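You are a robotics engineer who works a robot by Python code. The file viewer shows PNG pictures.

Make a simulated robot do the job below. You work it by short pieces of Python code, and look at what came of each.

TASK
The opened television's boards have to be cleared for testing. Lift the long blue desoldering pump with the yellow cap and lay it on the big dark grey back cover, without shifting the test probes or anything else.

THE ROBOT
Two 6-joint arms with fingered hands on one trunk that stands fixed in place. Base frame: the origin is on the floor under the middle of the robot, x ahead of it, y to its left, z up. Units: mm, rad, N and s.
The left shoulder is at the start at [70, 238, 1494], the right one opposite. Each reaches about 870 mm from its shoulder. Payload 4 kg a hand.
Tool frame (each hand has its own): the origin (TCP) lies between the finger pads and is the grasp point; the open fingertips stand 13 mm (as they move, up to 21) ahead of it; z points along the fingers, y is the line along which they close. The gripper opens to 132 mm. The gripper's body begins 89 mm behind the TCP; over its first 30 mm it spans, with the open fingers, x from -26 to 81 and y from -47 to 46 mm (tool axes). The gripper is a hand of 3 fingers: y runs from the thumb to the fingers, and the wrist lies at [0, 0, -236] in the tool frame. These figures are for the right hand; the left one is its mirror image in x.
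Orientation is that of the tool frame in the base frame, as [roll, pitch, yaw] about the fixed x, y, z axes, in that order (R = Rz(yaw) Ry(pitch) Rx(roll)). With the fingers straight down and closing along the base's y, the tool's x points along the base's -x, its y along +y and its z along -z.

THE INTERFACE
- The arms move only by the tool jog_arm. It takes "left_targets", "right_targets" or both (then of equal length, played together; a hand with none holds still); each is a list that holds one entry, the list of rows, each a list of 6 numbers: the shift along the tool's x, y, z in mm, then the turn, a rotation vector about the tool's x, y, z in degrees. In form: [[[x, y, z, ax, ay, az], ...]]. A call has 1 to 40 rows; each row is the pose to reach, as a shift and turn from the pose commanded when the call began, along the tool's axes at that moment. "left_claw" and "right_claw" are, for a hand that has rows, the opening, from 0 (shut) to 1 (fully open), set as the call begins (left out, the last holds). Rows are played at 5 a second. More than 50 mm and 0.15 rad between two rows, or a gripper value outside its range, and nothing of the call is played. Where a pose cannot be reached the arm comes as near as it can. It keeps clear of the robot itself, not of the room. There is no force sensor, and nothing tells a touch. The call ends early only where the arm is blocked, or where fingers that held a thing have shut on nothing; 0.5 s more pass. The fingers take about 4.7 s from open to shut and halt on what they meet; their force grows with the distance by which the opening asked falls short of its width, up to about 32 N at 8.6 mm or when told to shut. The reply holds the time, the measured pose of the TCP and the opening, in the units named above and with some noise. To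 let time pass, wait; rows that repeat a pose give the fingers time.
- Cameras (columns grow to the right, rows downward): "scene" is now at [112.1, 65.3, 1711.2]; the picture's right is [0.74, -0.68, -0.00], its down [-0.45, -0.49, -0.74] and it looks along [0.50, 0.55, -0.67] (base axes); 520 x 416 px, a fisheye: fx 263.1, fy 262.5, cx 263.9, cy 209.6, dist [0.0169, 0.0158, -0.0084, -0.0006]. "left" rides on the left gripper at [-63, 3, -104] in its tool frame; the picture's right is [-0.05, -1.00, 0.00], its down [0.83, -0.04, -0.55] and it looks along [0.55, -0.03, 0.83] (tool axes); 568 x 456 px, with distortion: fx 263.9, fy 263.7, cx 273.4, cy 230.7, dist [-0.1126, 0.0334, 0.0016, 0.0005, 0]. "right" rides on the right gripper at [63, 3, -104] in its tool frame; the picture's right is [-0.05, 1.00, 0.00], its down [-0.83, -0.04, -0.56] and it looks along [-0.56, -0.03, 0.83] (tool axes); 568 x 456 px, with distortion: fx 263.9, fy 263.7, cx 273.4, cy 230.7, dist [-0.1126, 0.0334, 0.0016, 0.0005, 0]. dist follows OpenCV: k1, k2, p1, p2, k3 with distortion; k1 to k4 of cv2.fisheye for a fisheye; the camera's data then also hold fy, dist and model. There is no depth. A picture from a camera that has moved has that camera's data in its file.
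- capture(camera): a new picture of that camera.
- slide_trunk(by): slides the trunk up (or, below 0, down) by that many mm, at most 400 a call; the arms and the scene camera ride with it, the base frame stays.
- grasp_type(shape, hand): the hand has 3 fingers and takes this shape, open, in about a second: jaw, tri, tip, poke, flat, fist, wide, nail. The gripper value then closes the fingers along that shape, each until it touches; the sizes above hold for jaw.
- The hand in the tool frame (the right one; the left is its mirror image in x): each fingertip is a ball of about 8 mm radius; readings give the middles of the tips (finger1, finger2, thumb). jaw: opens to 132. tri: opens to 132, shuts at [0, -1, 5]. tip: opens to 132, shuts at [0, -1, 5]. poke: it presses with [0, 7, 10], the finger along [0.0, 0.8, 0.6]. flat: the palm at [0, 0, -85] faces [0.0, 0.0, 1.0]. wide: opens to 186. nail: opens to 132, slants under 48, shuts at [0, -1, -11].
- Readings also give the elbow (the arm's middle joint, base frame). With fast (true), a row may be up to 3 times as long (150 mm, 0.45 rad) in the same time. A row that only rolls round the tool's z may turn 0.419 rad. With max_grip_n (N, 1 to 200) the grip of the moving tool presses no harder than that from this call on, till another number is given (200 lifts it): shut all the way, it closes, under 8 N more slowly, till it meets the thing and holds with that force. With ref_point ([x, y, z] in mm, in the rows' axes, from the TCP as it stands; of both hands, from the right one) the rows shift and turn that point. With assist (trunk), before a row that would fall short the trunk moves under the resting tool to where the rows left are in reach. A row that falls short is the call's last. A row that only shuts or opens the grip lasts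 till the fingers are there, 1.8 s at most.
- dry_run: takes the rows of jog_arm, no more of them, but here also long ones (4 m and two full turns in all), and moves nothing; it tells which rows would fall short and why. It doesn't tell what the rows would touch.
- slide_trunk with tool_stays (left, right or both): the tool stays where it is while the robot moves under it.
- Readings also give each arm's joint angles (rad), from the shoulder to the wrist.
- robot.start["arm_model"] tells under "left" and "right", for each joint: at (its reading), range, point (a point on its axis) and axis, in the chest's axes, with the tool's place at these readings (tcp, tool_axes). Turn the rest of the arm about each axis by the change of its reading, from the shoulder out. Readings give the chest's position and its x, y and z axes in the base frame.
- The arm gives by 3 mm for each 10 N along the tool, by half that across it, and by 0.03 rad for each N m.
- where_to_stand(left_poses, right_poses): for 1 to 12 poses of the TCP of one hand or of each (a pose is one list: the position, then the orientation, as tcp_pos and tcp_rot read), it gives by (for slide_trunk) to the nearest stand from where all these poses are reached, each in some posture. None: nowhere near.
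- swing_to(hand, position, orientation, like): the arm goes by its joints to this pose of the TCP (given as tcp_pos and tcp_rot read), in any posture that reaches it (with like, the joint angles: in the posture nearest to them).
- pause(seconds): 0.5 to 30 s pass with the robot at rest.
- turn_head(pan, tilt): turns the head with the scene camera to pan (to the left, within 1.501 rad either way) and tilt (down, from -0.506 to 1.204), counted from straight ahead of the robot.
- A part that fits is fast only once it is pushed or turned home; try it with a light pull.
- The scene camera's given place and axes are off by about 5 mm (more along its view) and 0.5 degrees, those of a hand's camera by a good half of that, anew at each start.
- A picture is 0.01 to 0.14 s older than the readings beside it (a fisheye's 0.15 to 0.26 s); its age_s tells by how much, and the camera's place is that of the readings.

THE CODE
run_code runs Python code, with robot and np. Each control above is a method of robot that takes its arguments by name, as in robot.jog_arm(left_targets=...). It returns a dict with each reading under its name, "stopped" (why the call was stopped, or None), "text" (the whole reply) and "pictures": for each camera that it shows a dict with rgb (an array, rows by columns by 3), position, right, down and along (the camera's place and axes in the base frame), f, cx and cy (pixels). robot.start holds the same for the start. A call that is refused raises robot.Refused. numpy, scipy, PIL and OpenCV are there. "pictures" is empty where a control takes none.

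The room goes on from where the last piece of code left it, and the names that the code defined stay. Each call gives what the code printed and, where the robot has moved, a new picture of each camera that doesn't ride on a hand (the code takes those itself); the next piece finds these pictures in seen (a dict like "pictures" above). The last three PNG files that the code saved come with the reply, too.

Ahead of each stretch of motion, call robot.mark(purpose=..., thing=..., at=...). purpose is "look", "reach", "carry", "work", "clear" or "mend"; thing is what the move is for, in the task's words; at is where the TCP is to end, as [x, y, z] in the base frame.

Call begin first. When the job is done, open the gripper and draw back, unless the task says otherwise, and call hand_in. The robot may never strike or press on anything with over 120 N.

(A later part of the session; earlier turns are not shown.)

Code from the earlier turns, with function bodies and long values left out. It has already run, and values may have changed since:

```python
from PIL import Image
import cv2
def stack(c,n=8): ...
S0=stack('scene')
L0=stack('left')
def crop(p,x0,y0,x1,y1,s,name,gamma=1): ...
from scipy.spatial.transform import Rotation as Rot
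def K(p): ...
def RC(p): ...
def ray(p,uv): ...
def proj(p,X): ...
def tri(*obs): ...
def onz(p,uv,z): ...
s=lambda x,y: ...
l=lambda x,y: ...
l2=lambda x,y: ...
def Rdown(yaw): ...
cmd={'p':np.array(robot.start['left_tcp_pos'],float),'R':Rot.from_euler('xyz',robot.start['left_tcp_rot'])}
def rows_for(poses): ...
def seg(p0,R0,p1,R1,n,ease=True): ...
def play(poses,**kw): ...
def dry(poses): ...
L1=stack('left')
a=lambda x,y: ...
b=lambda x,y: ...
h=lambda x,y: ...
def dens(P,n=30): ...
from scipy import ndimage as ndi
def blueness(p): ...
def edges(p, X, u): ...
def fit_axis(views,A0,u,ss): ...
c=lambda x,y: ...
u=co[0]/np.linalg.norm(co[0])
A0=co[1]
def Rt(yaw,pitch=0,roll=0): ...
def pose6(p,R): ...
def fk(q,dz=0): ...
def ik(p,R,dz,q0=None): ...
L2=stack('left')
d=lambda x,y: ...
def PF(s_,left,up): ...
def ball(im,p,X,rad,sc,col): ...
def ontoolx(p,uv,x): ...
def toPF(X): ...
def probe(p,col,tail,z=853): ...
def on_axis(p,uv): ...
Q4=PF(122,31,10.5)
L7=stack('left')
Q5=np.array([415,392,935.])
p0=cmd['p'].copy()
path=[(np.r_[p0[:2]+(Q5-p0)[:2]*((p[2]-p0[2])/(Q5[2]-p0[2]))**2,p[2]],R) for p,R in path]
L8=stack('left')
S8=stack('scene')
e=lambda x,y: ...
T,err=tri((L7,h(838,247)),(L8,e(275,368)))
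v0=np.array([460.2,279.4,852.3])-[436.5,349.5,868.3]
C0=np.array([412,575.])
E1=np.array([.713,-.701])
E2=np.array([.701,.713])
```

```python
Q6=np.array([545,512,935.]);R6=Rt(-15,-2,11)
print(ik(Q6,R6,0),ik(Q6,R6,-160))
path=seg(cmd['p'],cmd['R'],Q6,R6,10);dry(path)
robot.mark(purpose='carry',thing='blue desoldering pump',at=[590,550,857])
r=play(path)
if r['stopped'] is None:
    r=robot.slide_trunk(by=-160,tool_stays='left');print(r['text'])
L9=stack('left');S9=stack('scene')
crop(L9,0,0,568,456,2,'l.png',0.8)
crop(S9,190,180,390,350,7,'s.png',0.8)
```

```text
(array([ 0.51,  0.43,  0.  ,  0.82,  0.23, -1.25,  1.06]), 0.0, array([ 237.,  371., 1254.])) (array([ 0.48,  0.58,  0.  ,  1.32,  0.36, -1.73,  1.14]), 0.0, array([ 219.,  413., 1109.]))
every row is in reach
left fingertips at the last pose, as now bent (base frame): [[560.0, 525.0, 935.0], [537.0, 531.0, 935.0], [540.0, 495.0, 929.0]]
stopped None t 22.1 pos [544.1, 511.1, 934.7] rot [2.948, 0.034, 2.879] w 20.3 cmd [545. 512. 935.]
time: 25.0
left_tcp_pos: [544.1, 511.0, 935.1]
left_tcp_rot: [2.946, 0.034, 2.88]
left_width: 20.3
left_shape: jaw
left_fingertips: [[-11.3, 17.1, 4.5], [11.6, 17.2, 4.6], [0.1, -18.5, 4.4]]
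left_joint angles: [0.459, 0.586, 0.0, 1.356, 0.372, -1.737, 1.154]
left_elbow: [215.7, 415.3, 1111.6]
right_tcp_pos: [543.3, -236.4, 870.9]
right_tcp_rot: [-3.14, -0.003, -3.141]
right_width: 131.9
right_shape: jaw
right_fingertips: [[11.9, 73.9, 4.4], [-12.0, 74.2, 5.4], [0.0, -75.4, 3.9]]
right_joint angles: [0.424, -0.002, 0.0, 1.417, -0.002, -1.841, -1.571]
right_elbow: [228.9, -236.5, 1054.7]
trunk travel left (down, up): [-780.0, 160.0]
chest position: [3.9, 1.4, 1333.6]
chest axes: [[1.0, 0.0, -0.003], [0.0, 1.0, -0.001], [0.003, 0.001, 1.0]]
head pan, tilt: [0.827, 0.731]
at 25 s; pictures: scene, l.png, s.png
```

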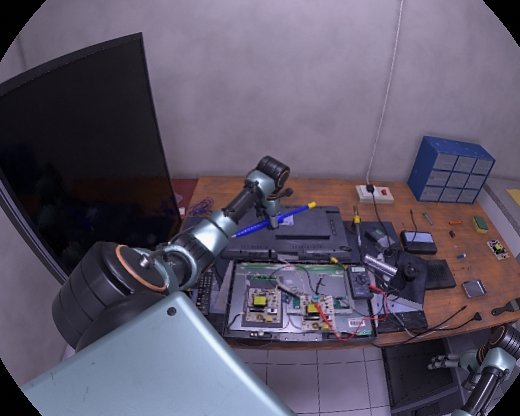

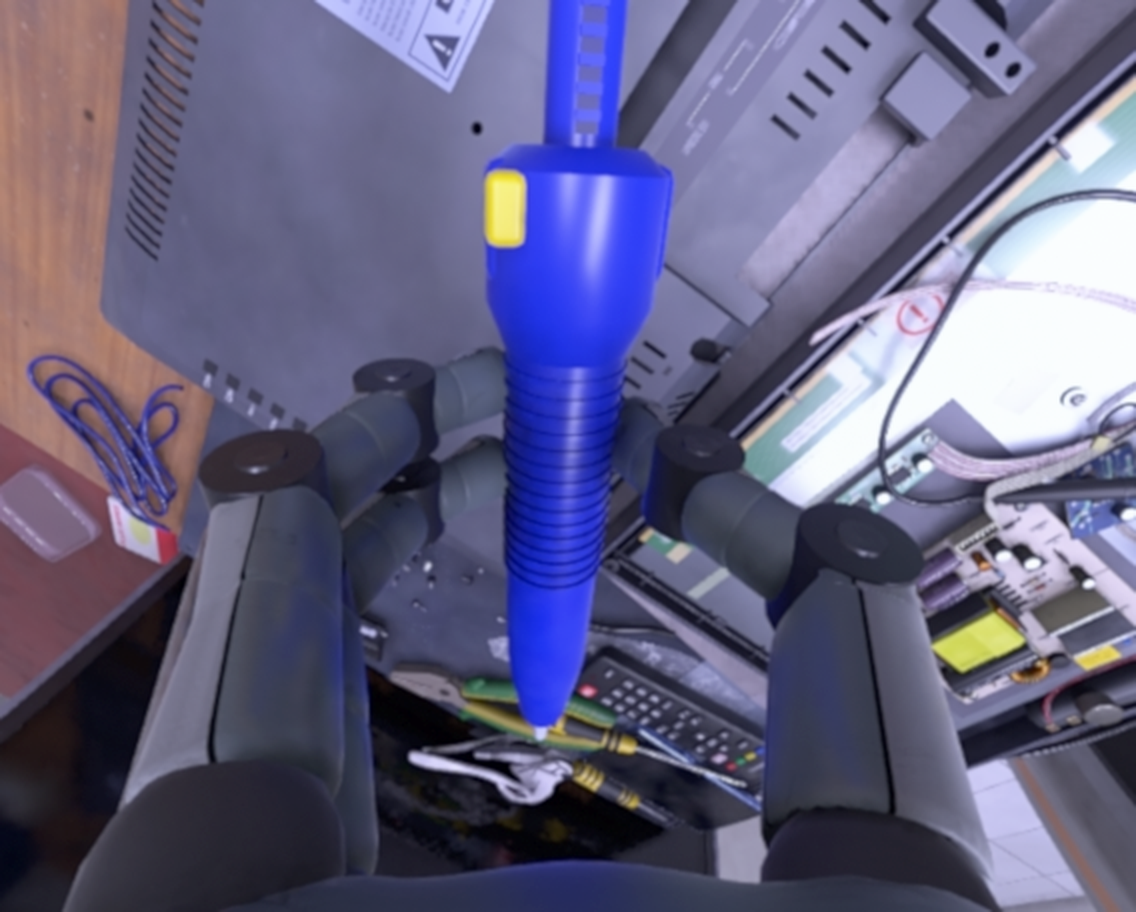

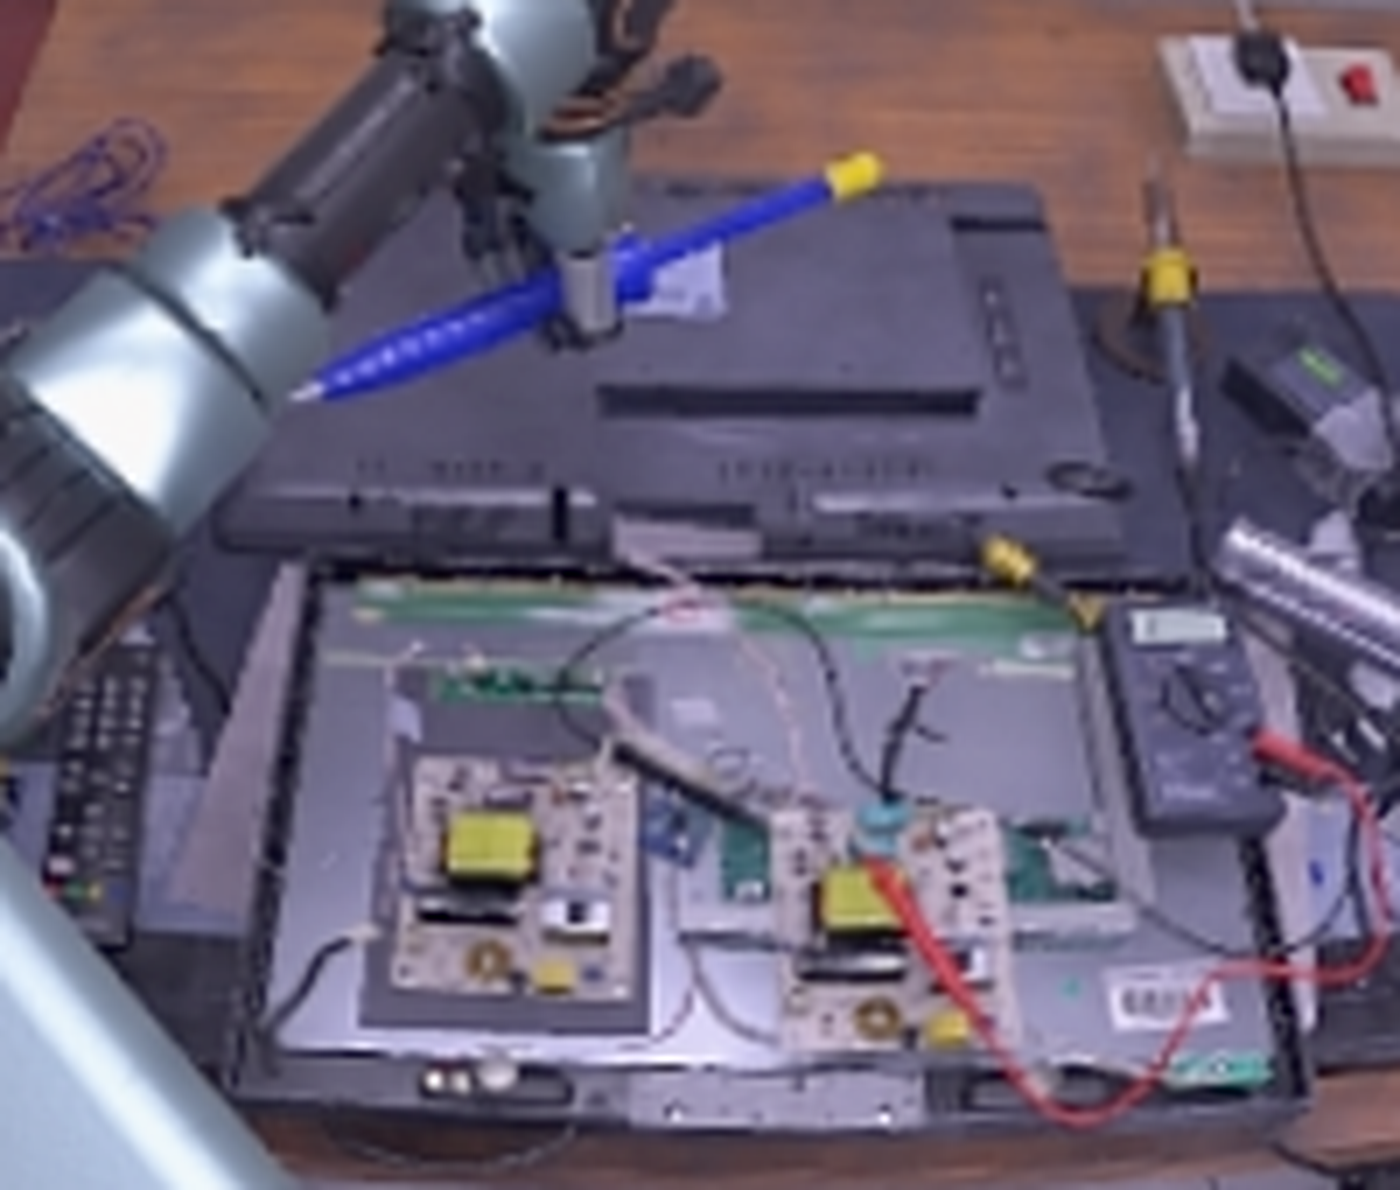

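```python
print('label corner',tri((L9,h(449,93)),(S0,c(601,361))))
Q7=np.array([598,552,890.]);R7=Rt(-27,-2.5,10)
print(ik(Q7,R7,-160),ik(Q7-[0,0,36],R7,-160))
path=seg(cmd['p'],cmd['R'],Q7,R7,7);dry(path+[(Q7-[0,0,38],R7)])
robot.mark(purpose='carry',thing='blue desoldering pump',at=[598,552,857])
r=play(path)
L10=stack('left');S10=stack('scene')
crop(L10,0,0,568,456,2,'l.png',0.8)
crop(S10,190,180,390,290,7,'s.png',0.8)
```

```text
label corner (array([634.5, 548.9, 829.2]), [1.4, 1.4])
(array([ 0.74,  0.52,  0.  ,  0.76,  0.29, -1.42,  0.74]), 0.0, array([ 280.,  397., 1149.])) (array([ 0.78,  0.49,  0.  ,  0.59,  0.26, -1.28,  0.72]), 0.0, array([ 290.,  389., 1155.]))
every row is in reach
left fingertips at the last pose, as now bent (base frame): [[616.0, 562.0, 851.0], [595.0, 572.0, 851.0], [590.0, 536.0, 846.0]]
stopped None t 26.9 pos [598.8, 552.0, 890.2] rot [2.965, 0.046, 2.668] w 20.3 cmd [598. 552. 890.]
at 27 s; pictures: scene, l.png, s.png
```

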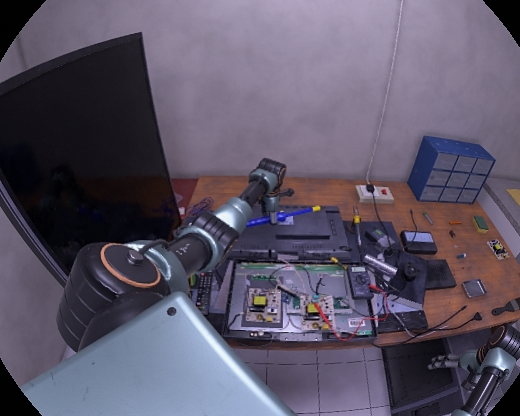

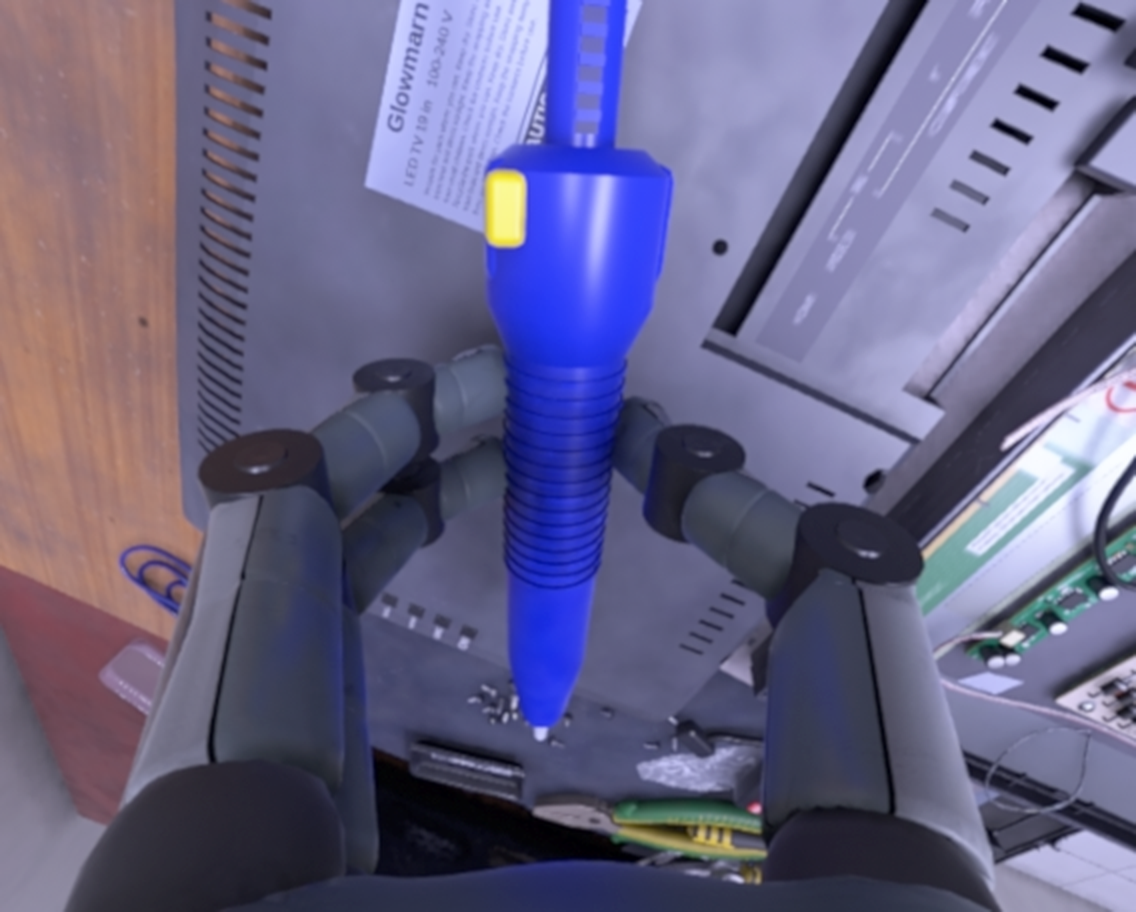

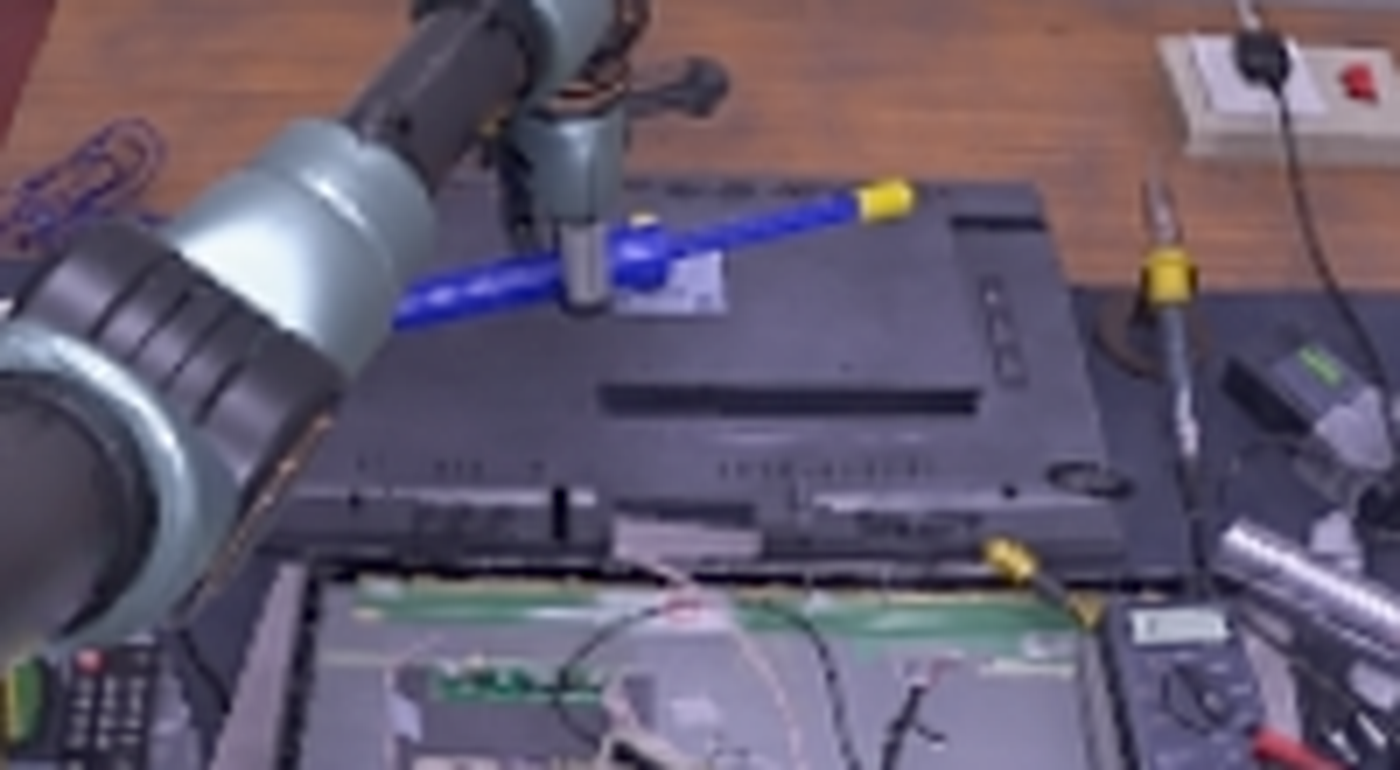

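```python
def dark(p,x,y,w=6):
    x,y=int(x/2),int(y/2);g=p['rgb'][y-w:y+w+1,x-w:x+w+1].astype(float).mean(2);wt=np.clip(np.median(g)*.8-g,0,None)
    cy,cx=ndi.center_of_mass(wt);return (x-w+cx,y-w+cy)
print('hole',tri((L9,dark(L9,476,128)),(L10,dark(L10,720,247,7))))
print('table spot',tri((L9,dark(L9,89,116)),(L10,dark(L10,143,322))))
print('recess vent',tri((L9,h(785,127)),(L10,h(950,220))))
print('vent first',tri((L0,h(440,55)),(L1,h(270,43)),(L10,h(692,650))))
print('side button 1',tri((L9,h(210,367)),(L10,h(389,599))),'4',tri((L9,h(279,411)),(L10,h(467,632))))
print('recess corner',tri((S0,c(592,460)),(L10,h(702,345))),'label far-left',tri((S0,c(601,258)),(L10,h(365,186))))
# plane sweep on the label's print
g9=L9['rgb'].astype(float).mean(2);g10=L10['rgb'].astype(float).mean(2)
uv=np.array([(x,y) for x in range(150,215) for y in range(1,45)],float);D=ray(L9,uv)
for z in np.arange(826,843,1.):
    X=L9['position']+D*((z-L9['position'][2])/D[:,2])[:,None];w=proj(L10,X);m=w[:,0]<240
    print(z,m.sum(),np.corrcoef(ndi.map_coordinates(g9,[uv[m,1],uv[m,0]],order=1),ndi.map_coordinates(g10,[w[m,1],w[m,0]],order=1))[0,1].round(3),end='; ')
print()
# in-hand: the same outline in all pictures since the grip
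Rm=Rot.from_euler('xyz',r['left_tcp_rot']);pm=np.array(r['left_tcp_pos']);ut=Rm.apply([-1,0,0])
def halfang(p,X,uu):
    E=edges(p,X,uu);v=[x-p['position'] for x in E];v=[x-uu*(x@uu) for x in v];v=[x/np.linalg.norm(x) for x in v]
    return np.arccos(v[0]@v[1])/2
for s_ in (45,55,65,150,165,170,185,192):
    X=PF(s_,-.5,-1);d2=np.linalg.norm(np.cross(X-L2['position'],u));rad=d2*np.sin(halfang(L2,X,u))
    d10=rad/np.sin(halfang(L10,pm+ut*(s_-119)+Rm.apply([0,0,2]),ut));print(s_,'r',rad.round(1),'axis tool z',(d10-104).round(1))
```

```text
hole (array([619.8, 512. , 909.5]), [10.4, 10.4])
table spot (array([681.7, 758.6, 786.8]), [0.3, 0.3])
recess vent (array([599.7, 437.6, 826.1]), [0.8, 0.8])
vent first (array([465.3, 552.6, 839.5]), [1.0, 1.3, 0.5])
side button 1 (array([569.8, 616.4, 905.3]), [8.1, 8.1]) 4 (array([550.6, 601.6, 902.1]), [7.4, 7.4])
recess corner (array([591. , 511.5, 834.8]), [2.3, 2.3]) label far-left (array([672.1, 587.7, 836. ]), [2.1, 2.1])
826.0 2364 0.81; 827.0 2357 0.816; 828.0 2348 0.82; 829.0 2337 0.824; 830.0 2325 0.829; 831.0 2315 0.836; 832.0 2305 0.843; 833.0 2294 0.85; 834.0 2282 0.858; 835.0 2273 0.868; 836.0 2263 0.88; 837.0 2252 0.891; 838.0 2239 0.903; 839.0 2229 0.914; 840.0 2217 0.926; 841.0 2207 0.935; 842.0 2193 0.943; 
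45 r 12.8 axis tool z 2.0
55 r 12.5 axis tool z -0.0
65 r 12.3 axis tool z -0.9
150 r 16.3 axis tool z -1.6
165 r 12.9 axis tool z -1.1
170 r 17.9 axis tool z 39.1
185 r 6.6 axis tool z 4.5
192 r 6.4 axis tool z 2.0
at 27 s; pictures: none, as the robot has not moved
```

```python
print(L9['position'],L10['position'])
for z in (838,844):
    print(z,onz(L9,h(476,128),z),onz(L10,h(720,247),z),'label',onz(L9,h(449,93),z),onz(L10,h(365,186),z))
for z in np.arange(838,856,1.):
    X=L9['position']+D*((z-L9['position'][2])/D[:,2])[:,None];w=proj(L10,X);m=w[:,0]<240
    print(z,np.corrcoef(ndi.map_coordinates(g9,[uv[m,1],uv[m,0]],order=1),ndi.map_coordinates(g10,[w[m,1],w[m,0]],order=1))[0,1].round(3),end='; ')
def warp(p,z,sc=3,e1=(-20,330),e2=(-30,260)):
    a1,a2=np.meshgrid(np.arange(e1[0],e1[1],1/sc),np.arange(e2[1],e2[0],-1/sc))
    XY=C0+a1[...,None]*E1+a2[...,None]*E2
    w=proj(p,np.c_[XY.reshape(-1,2),np.full(a1.size,z)]).reshape(*a1.shape,2).astype(np.float32)
    return cv2.remap(p['rgb'],w[...,0],w[...,1],cv2.INTER_CUBIC)
Image.fromarray(warp(L9,840)).save('w9.png');Image.fromarray(warp(L10,840)).save('w10.png');Image.fromarray(warp(S0,840)).save('ws.png')
```

```text
[ 597.4  478.7 1040.4] [643.  511.7 995.6]
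838 [619.6 540.5 838. ] [616.1 500.9 838. ] label [632.4 547.2 838. ] [671.5 588.9 838. ]
844 [619.  538.7 844. ] [617.2 501.3 844. ] label [631.4 545.2 844. ] [670.4 586.  844. ]
838.0 0.903; 839.0 0.914; 840.0 0.926; 841.0 0.935; 842.0 0.943; 843.0 0.95; 844.0 0.956; 845.0 0.961; 846.0 0.965; 847.0 0.969; 848.0 0.973; 849.0 0.977; 850.0 0.98; 851.0 0.984; 852.0 0.986; 853.0 0.985; 854.0 0.982; 855.0 0.977;
at 27 s; pictures: w9.png, w10.png, ws.png
```

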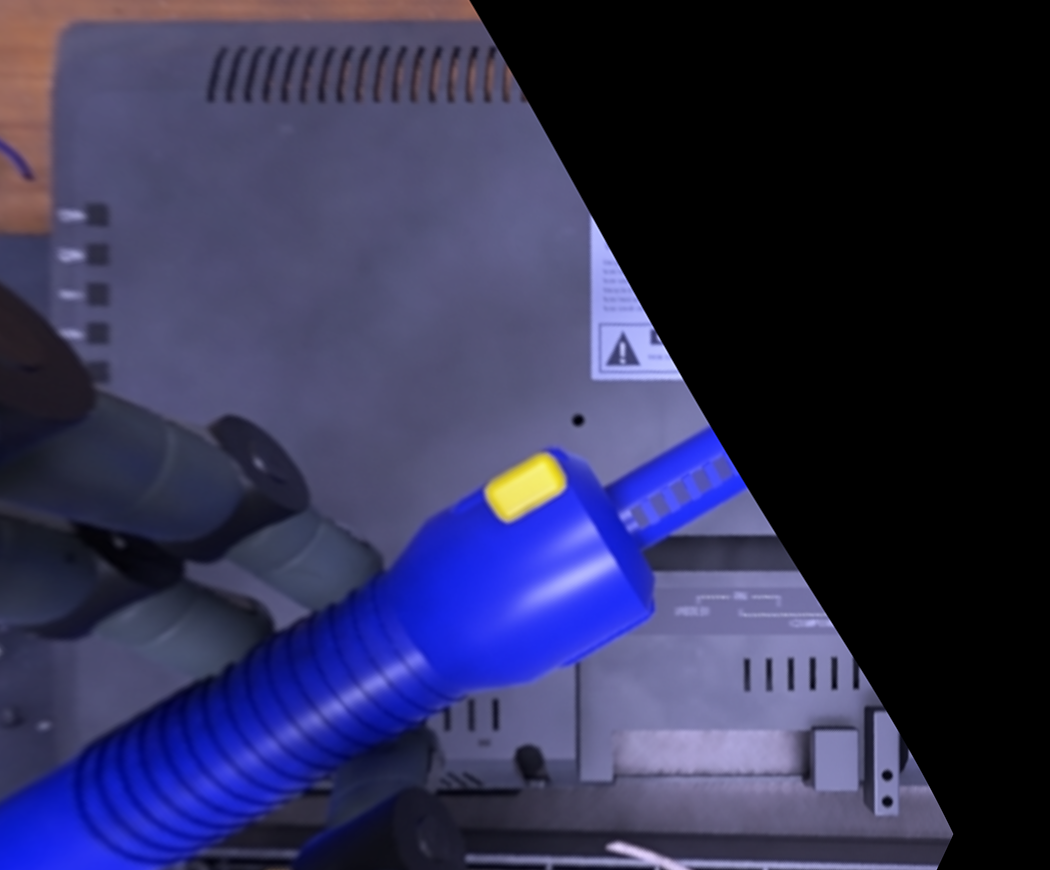

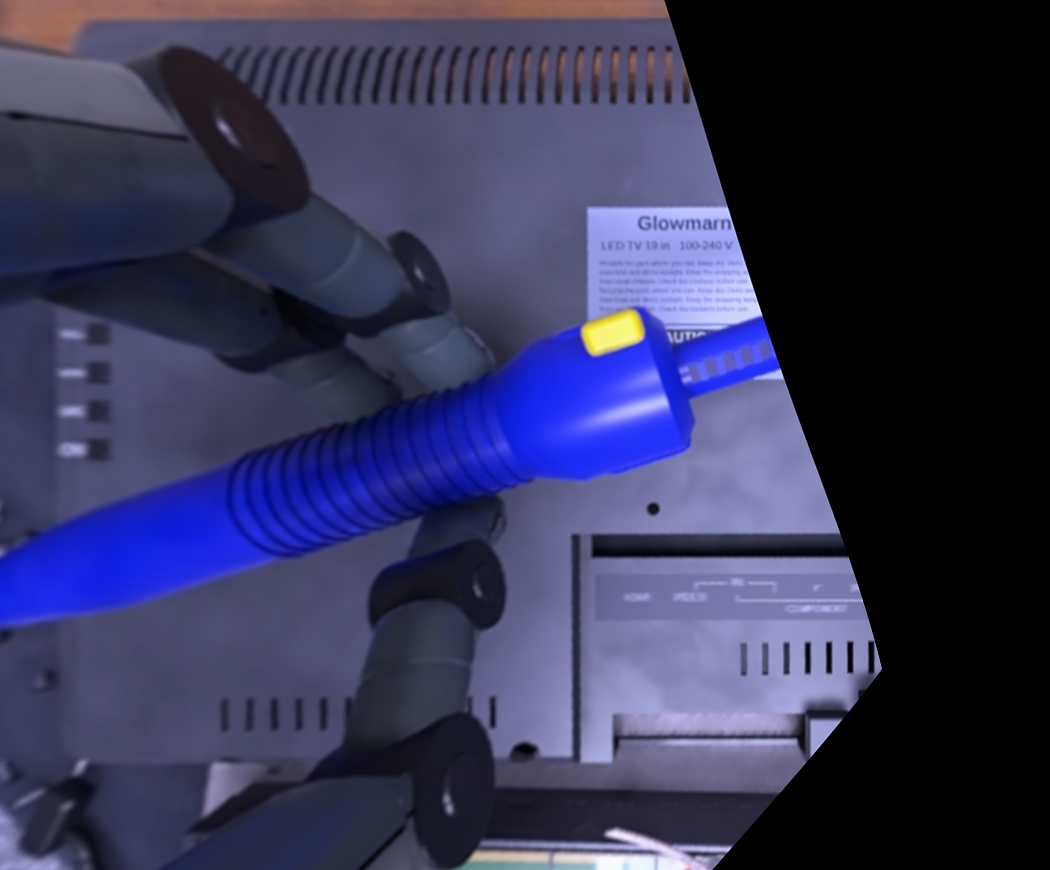

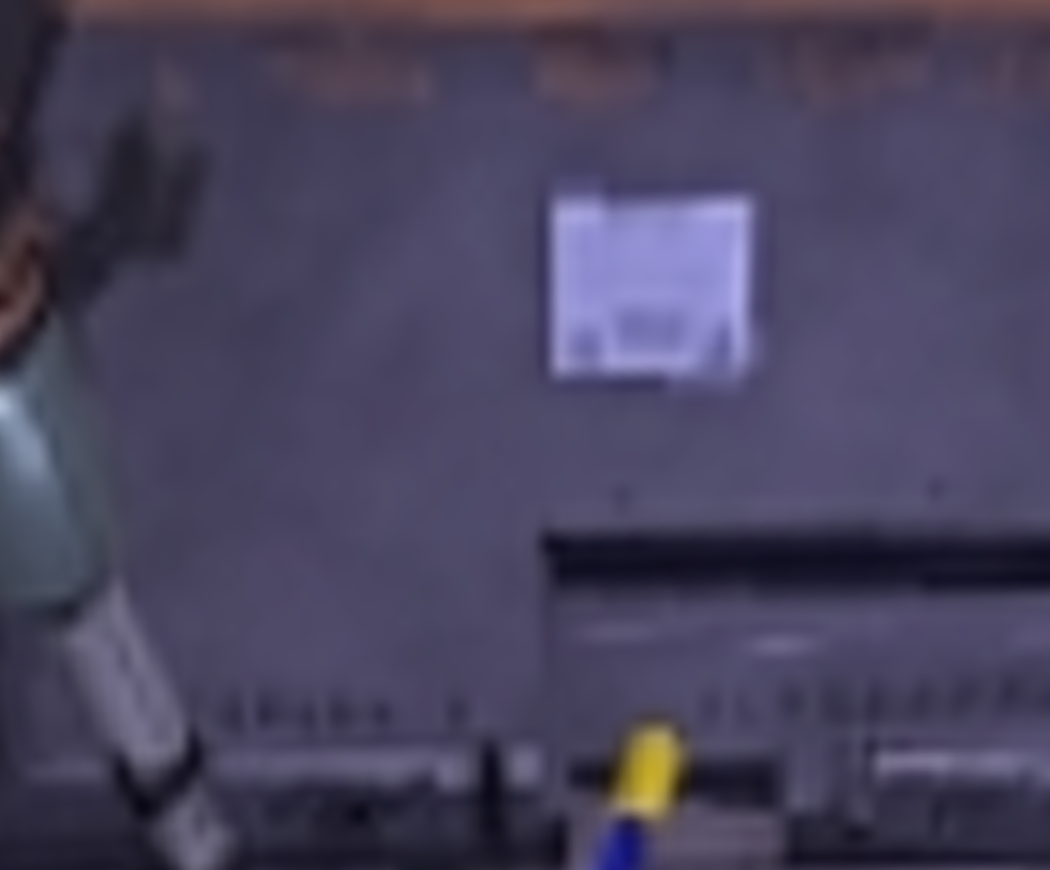

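```python
Q8=np.array([598,552,856.]);R8=Rt(-27,-2.7,7.5)
print(ik(Q8,R8,-160))
path=seg(cmd['p'],cmd['R'],Q8,R8,8);t=robot.dry_run(left_targets=[rows_for(path)])['text'];print(t)
if 'every row' in t:
    robot.mark(purpose='carry',thing='blue desoldering pump',at=list(map(float,Q8)))
    r=play(path);print(r['left_fingertips'])
    L11=stack('left');S11=stack('scene')
    crop(L11,0,0,568,456,2,'l.png',0.8)
    crop(S11,190,180,390,290,7,'s.png',0.8)
```

```text
(array([ 0.85,  0.5 ,  0.  ,  0.48,  0.28, -1.27,  0.67]), 0.0, array([ 301.,  390., 1170.]))
every row is in reach
left fingertips at the last pose, as now bent (base frame): [[616.0, 562.0, 854.0], [595.0, 572.0, 854.0], [590.0, 536.0, 850.0]]
stopped None t 29.5 pos [595.7, 553.2, 856.5] rot [3.006, 0.049, 2.672] w 20.3 cmd [598. 552. 856.]
[[-11.3, 17.1, 4.5], [11.6, 17.2, 4.6], [0.1, -18.5, 4.4]]
at 30 s; pictures: scene, l.png, s.png
```

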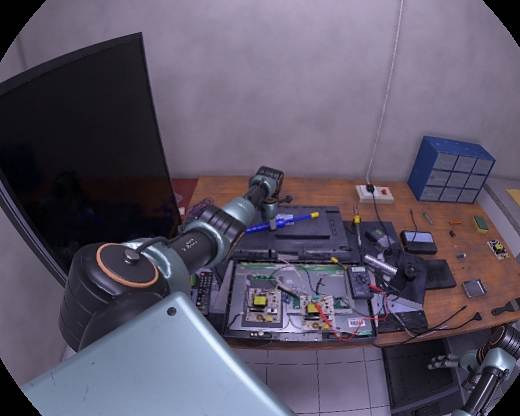

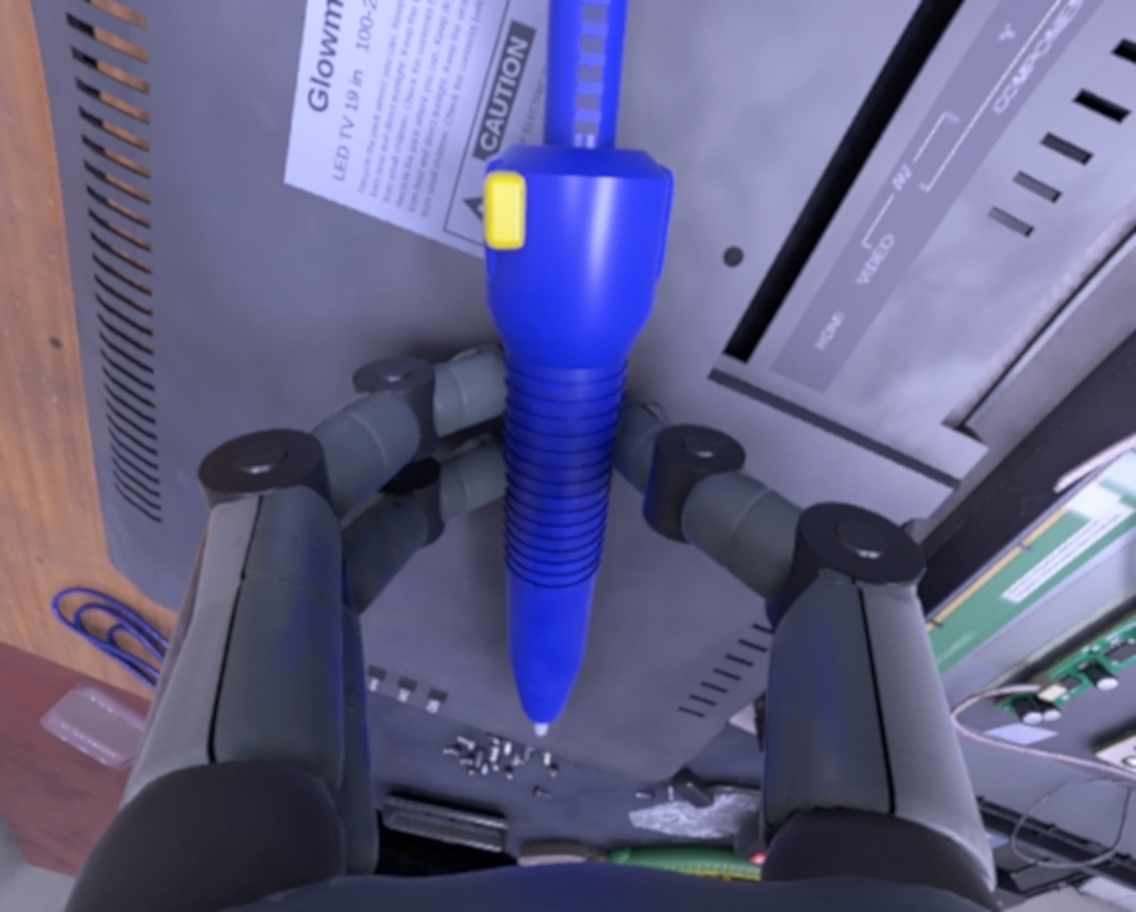

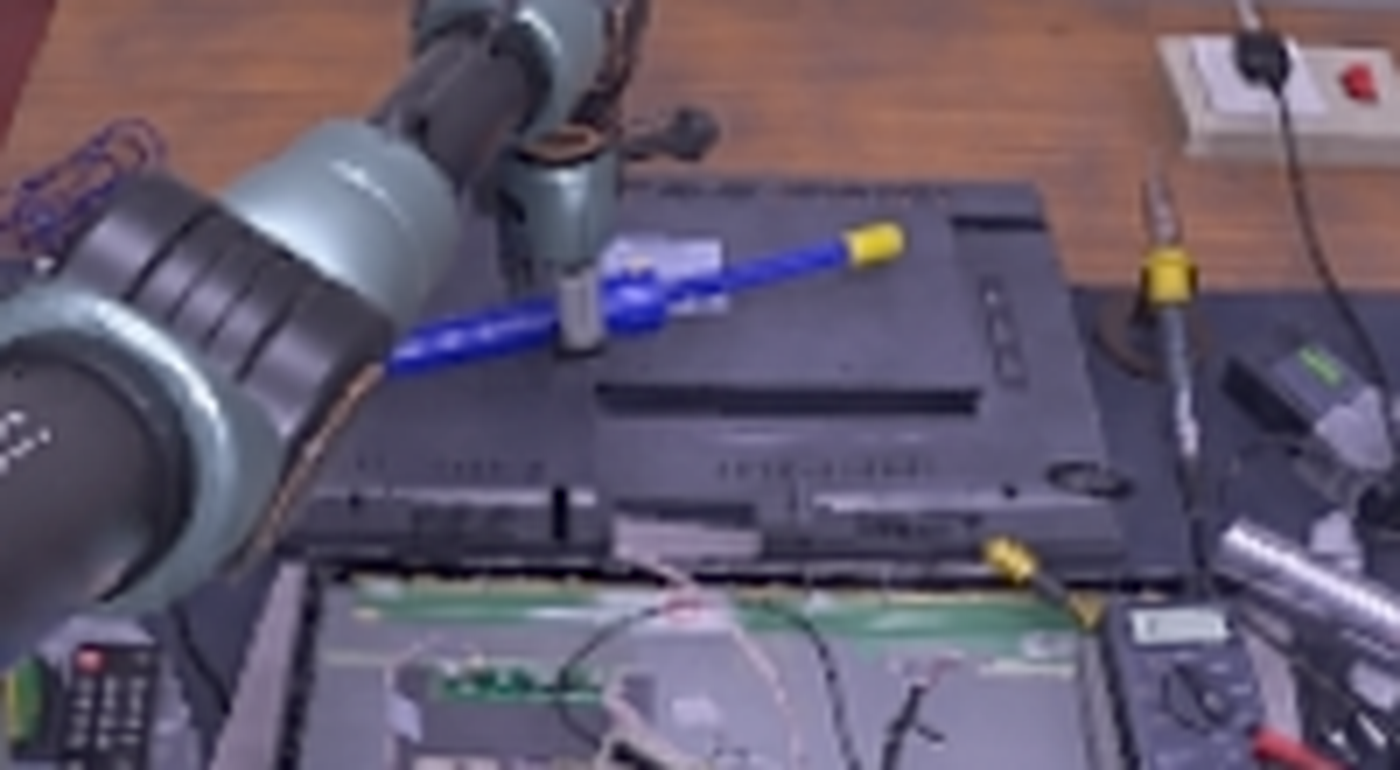

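```python
print('label',tri((L10,h(365,186)),(L11,h(284,182))),'hole',tri((L10,h(720,247)),(L11,h(733,257))))
for z in (836,840,844): print(z,np.linalg.norm(onz(L10,h(365,186),z)-onz(L10,h(720,247),z)),np.linalg.norm(onz(L11,h(284,182),z)-onz(L11,h(733,257),z)))
Q9=np.array([555,515,975.])
robot.mark(purpose='clear',thing='blue desoldering pump',at=list(map(float,Q9)))
r=play([(cmd['p'],cmd['R'])],left_claw=0.40)
L12=stack('left',4)
crop(L12,0,0,568,456,2,'l.png',0.8)
```

```text
label (array([669.9, 584.3, 847.4]), [0.1, 0.1]) hole (array([615.7, 500.7, 835.5]), [0.0, 0.0])
836 105.2369231781317 106.50938925747346
840 102.62928431982753 103.18086062831615
844 100.02164765689471 99.82108995598075
stopped None t 30.9 pos [596.9, 553.3, 856.9] rot [3.007, 0.05, 2.673] w 53.6 cmd [598. 552. 856.]
at 31 s; pictures: scene, l.png
```

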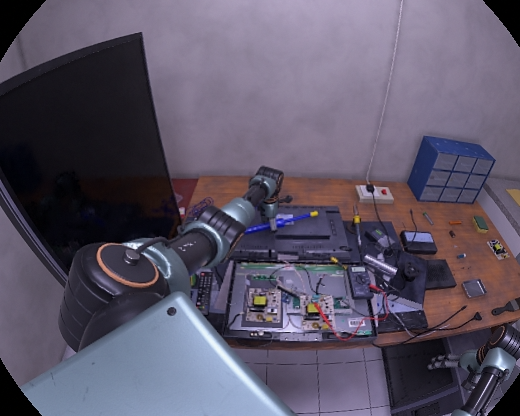

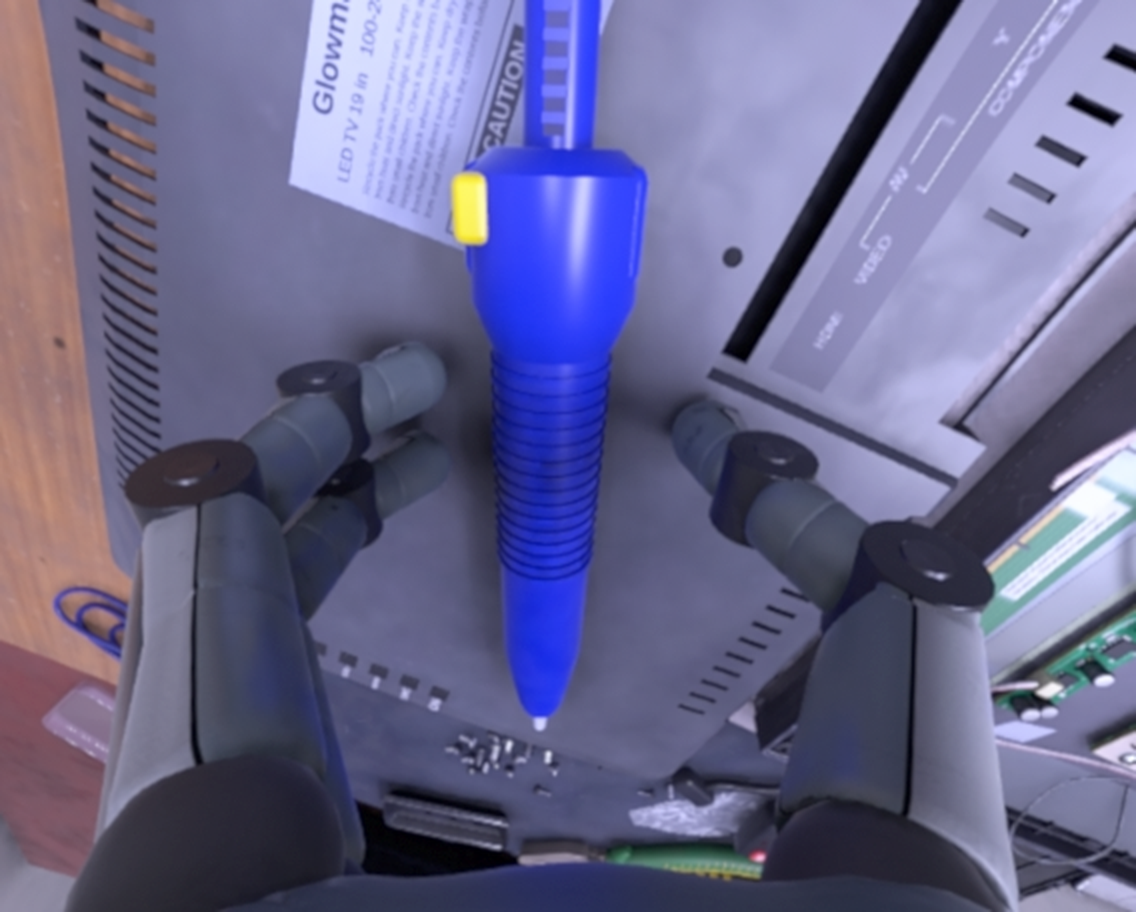

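```python
Q9=np.array([555,515,990.]);R9=Rt(-20,-4,8);print(ik(Q9,R9,-160))
p0=cmd['p'].copy()
path=[(np.r_[p0[:2]+(Q9-p0)[:2]*((p[2]-p0[2])/(Q9[2]-p0[2]))**2,p[2]],R) for p,R in seg(p0,cmd['R'],Q9,R9,8)]
robot.mark(purpose='clear',thing='blue desoldering pump',at=list(map(float,Q9)))
r=play(path)
L13=stack('left',3);S13=stack('scene');L14=stack('left',3)
print([np.round(ndi.center_of_mass(blueness(p)>.5),1) for p in (L13,L14)])
crop(L14,0,0,568,456,2,'l.png',0.8)
crop(S13,190,180,410,350,6,'s.png',0.8)
Image.fromarray(np.vstack([warp(p,835,1.5,(-150,700),(-330,30)) for p in (S0,S13)])).save('cmp.png')
```

```text
(array([ 0.56,  0.64,  0.  ,  1.35,  0.48, -1.81,  1.05]), 0.0, array([ 231.,  430., 1132.]))
stopped None t 33.7 pos [554.0, 512.3, 987.8] rot [3.003, 0.071, 2.788] w 52.4 cmd [555. 515. 990.]
[array([112.1, 238.2]), array([111.8, 238.3])]
at 34 s; pictures: scene, l.png, s.png, cmp.png
```

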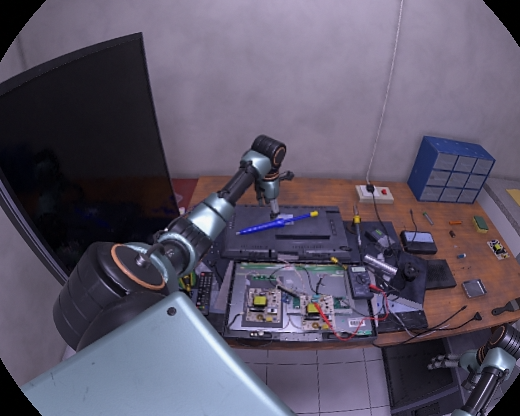

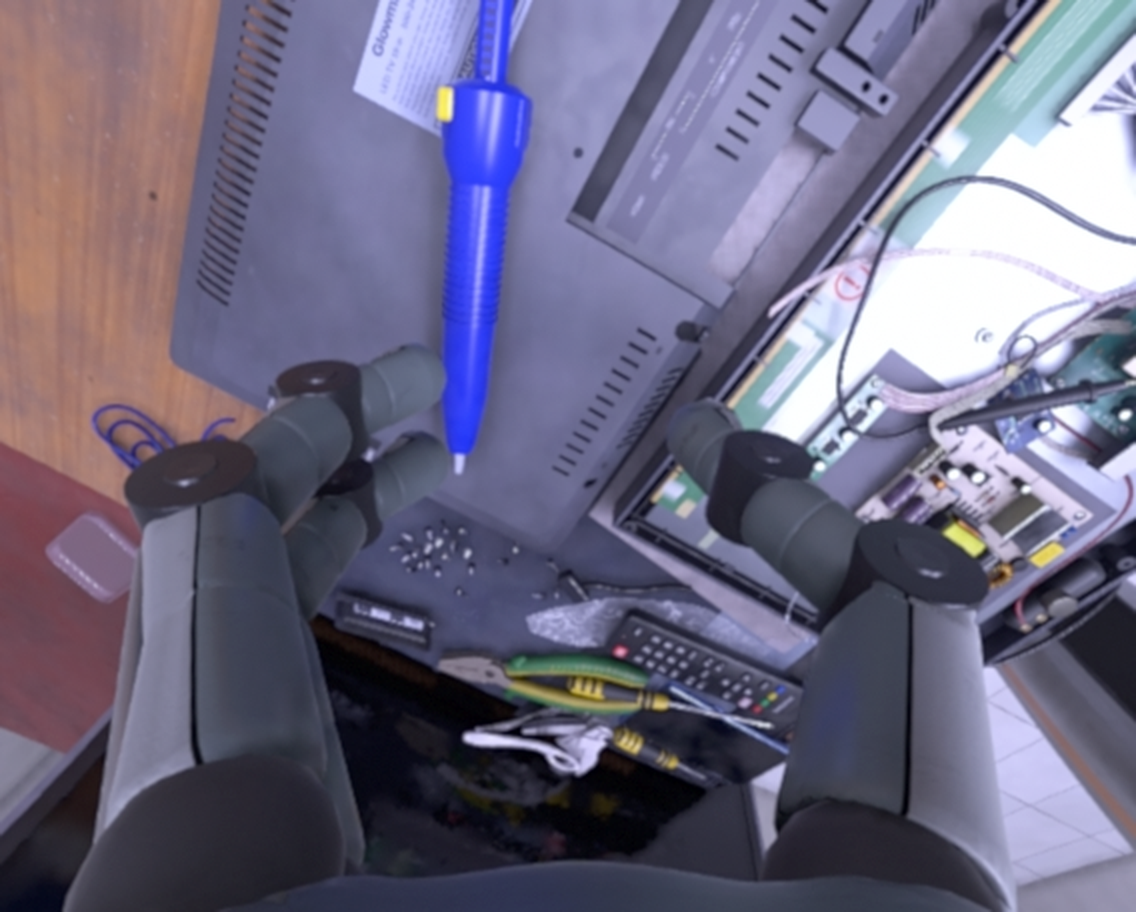

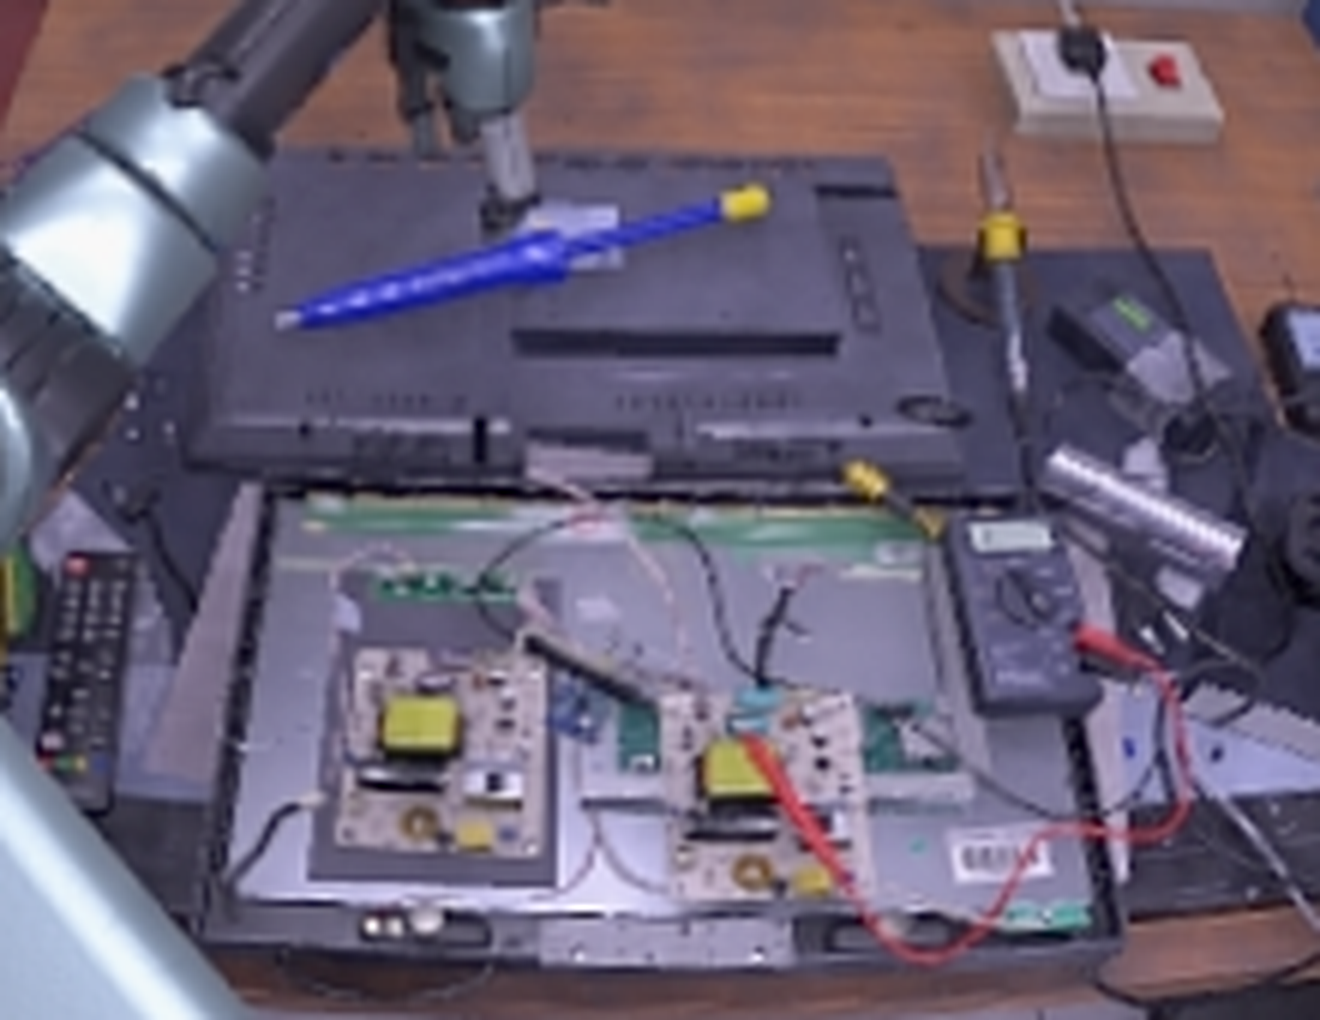

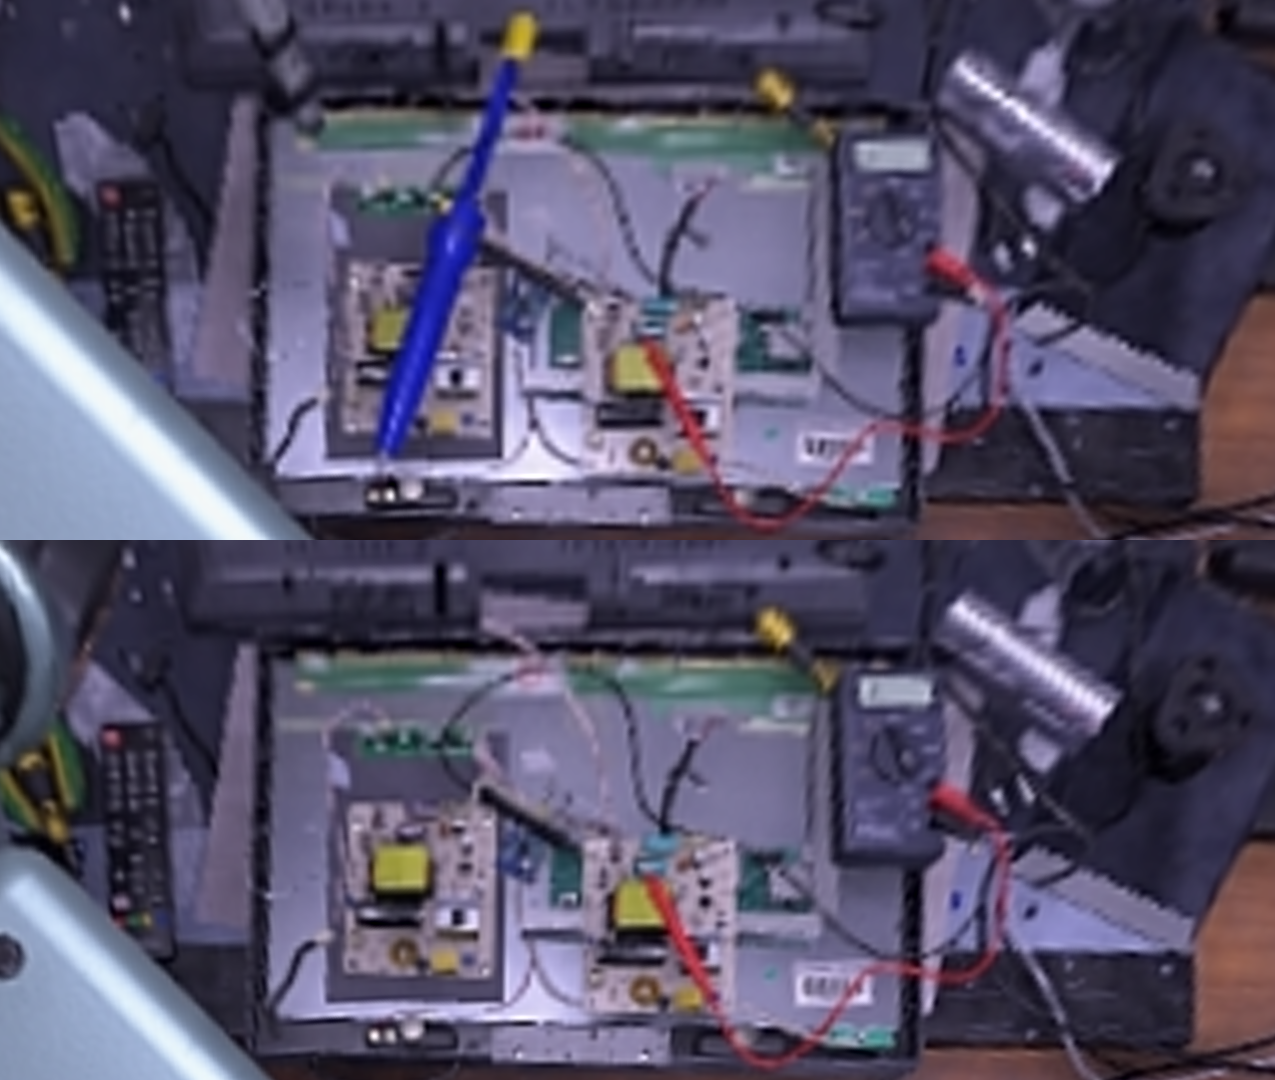

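```python
import time
time.sleep(3)
L15=stack('left',4)
def yel(p):
    im=p['rgb'][30:80,200:260].astype(float);return np.round(ndi.center_of_mass((im[...,0]-im[...,2])>60),2)
print([(np.round(ndi.center_of_mass(blueness(p)[:240,200:290]>.5),2),yel(p)) for p in (L13,L14,L15)])
crop(L15,120,0,400,280,3,'l.png',0.9)
```

```text
[(array([111.79,  38.6 ]), array([21.42, 21.53])), (array([111.41,  38.64]), array([21.5, 21.5])), (array([111.29,  38.65]), array([21.57, 21.53]))]
at 34 s; pictures: l.png
```

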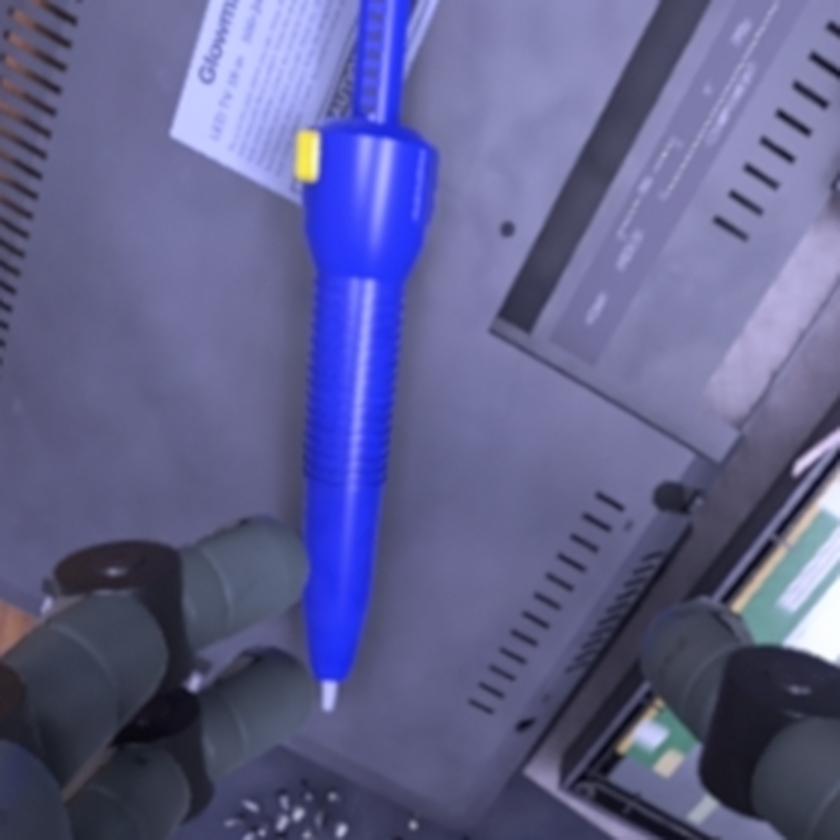

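Request:
hand_in()

```text
Handed in.
```

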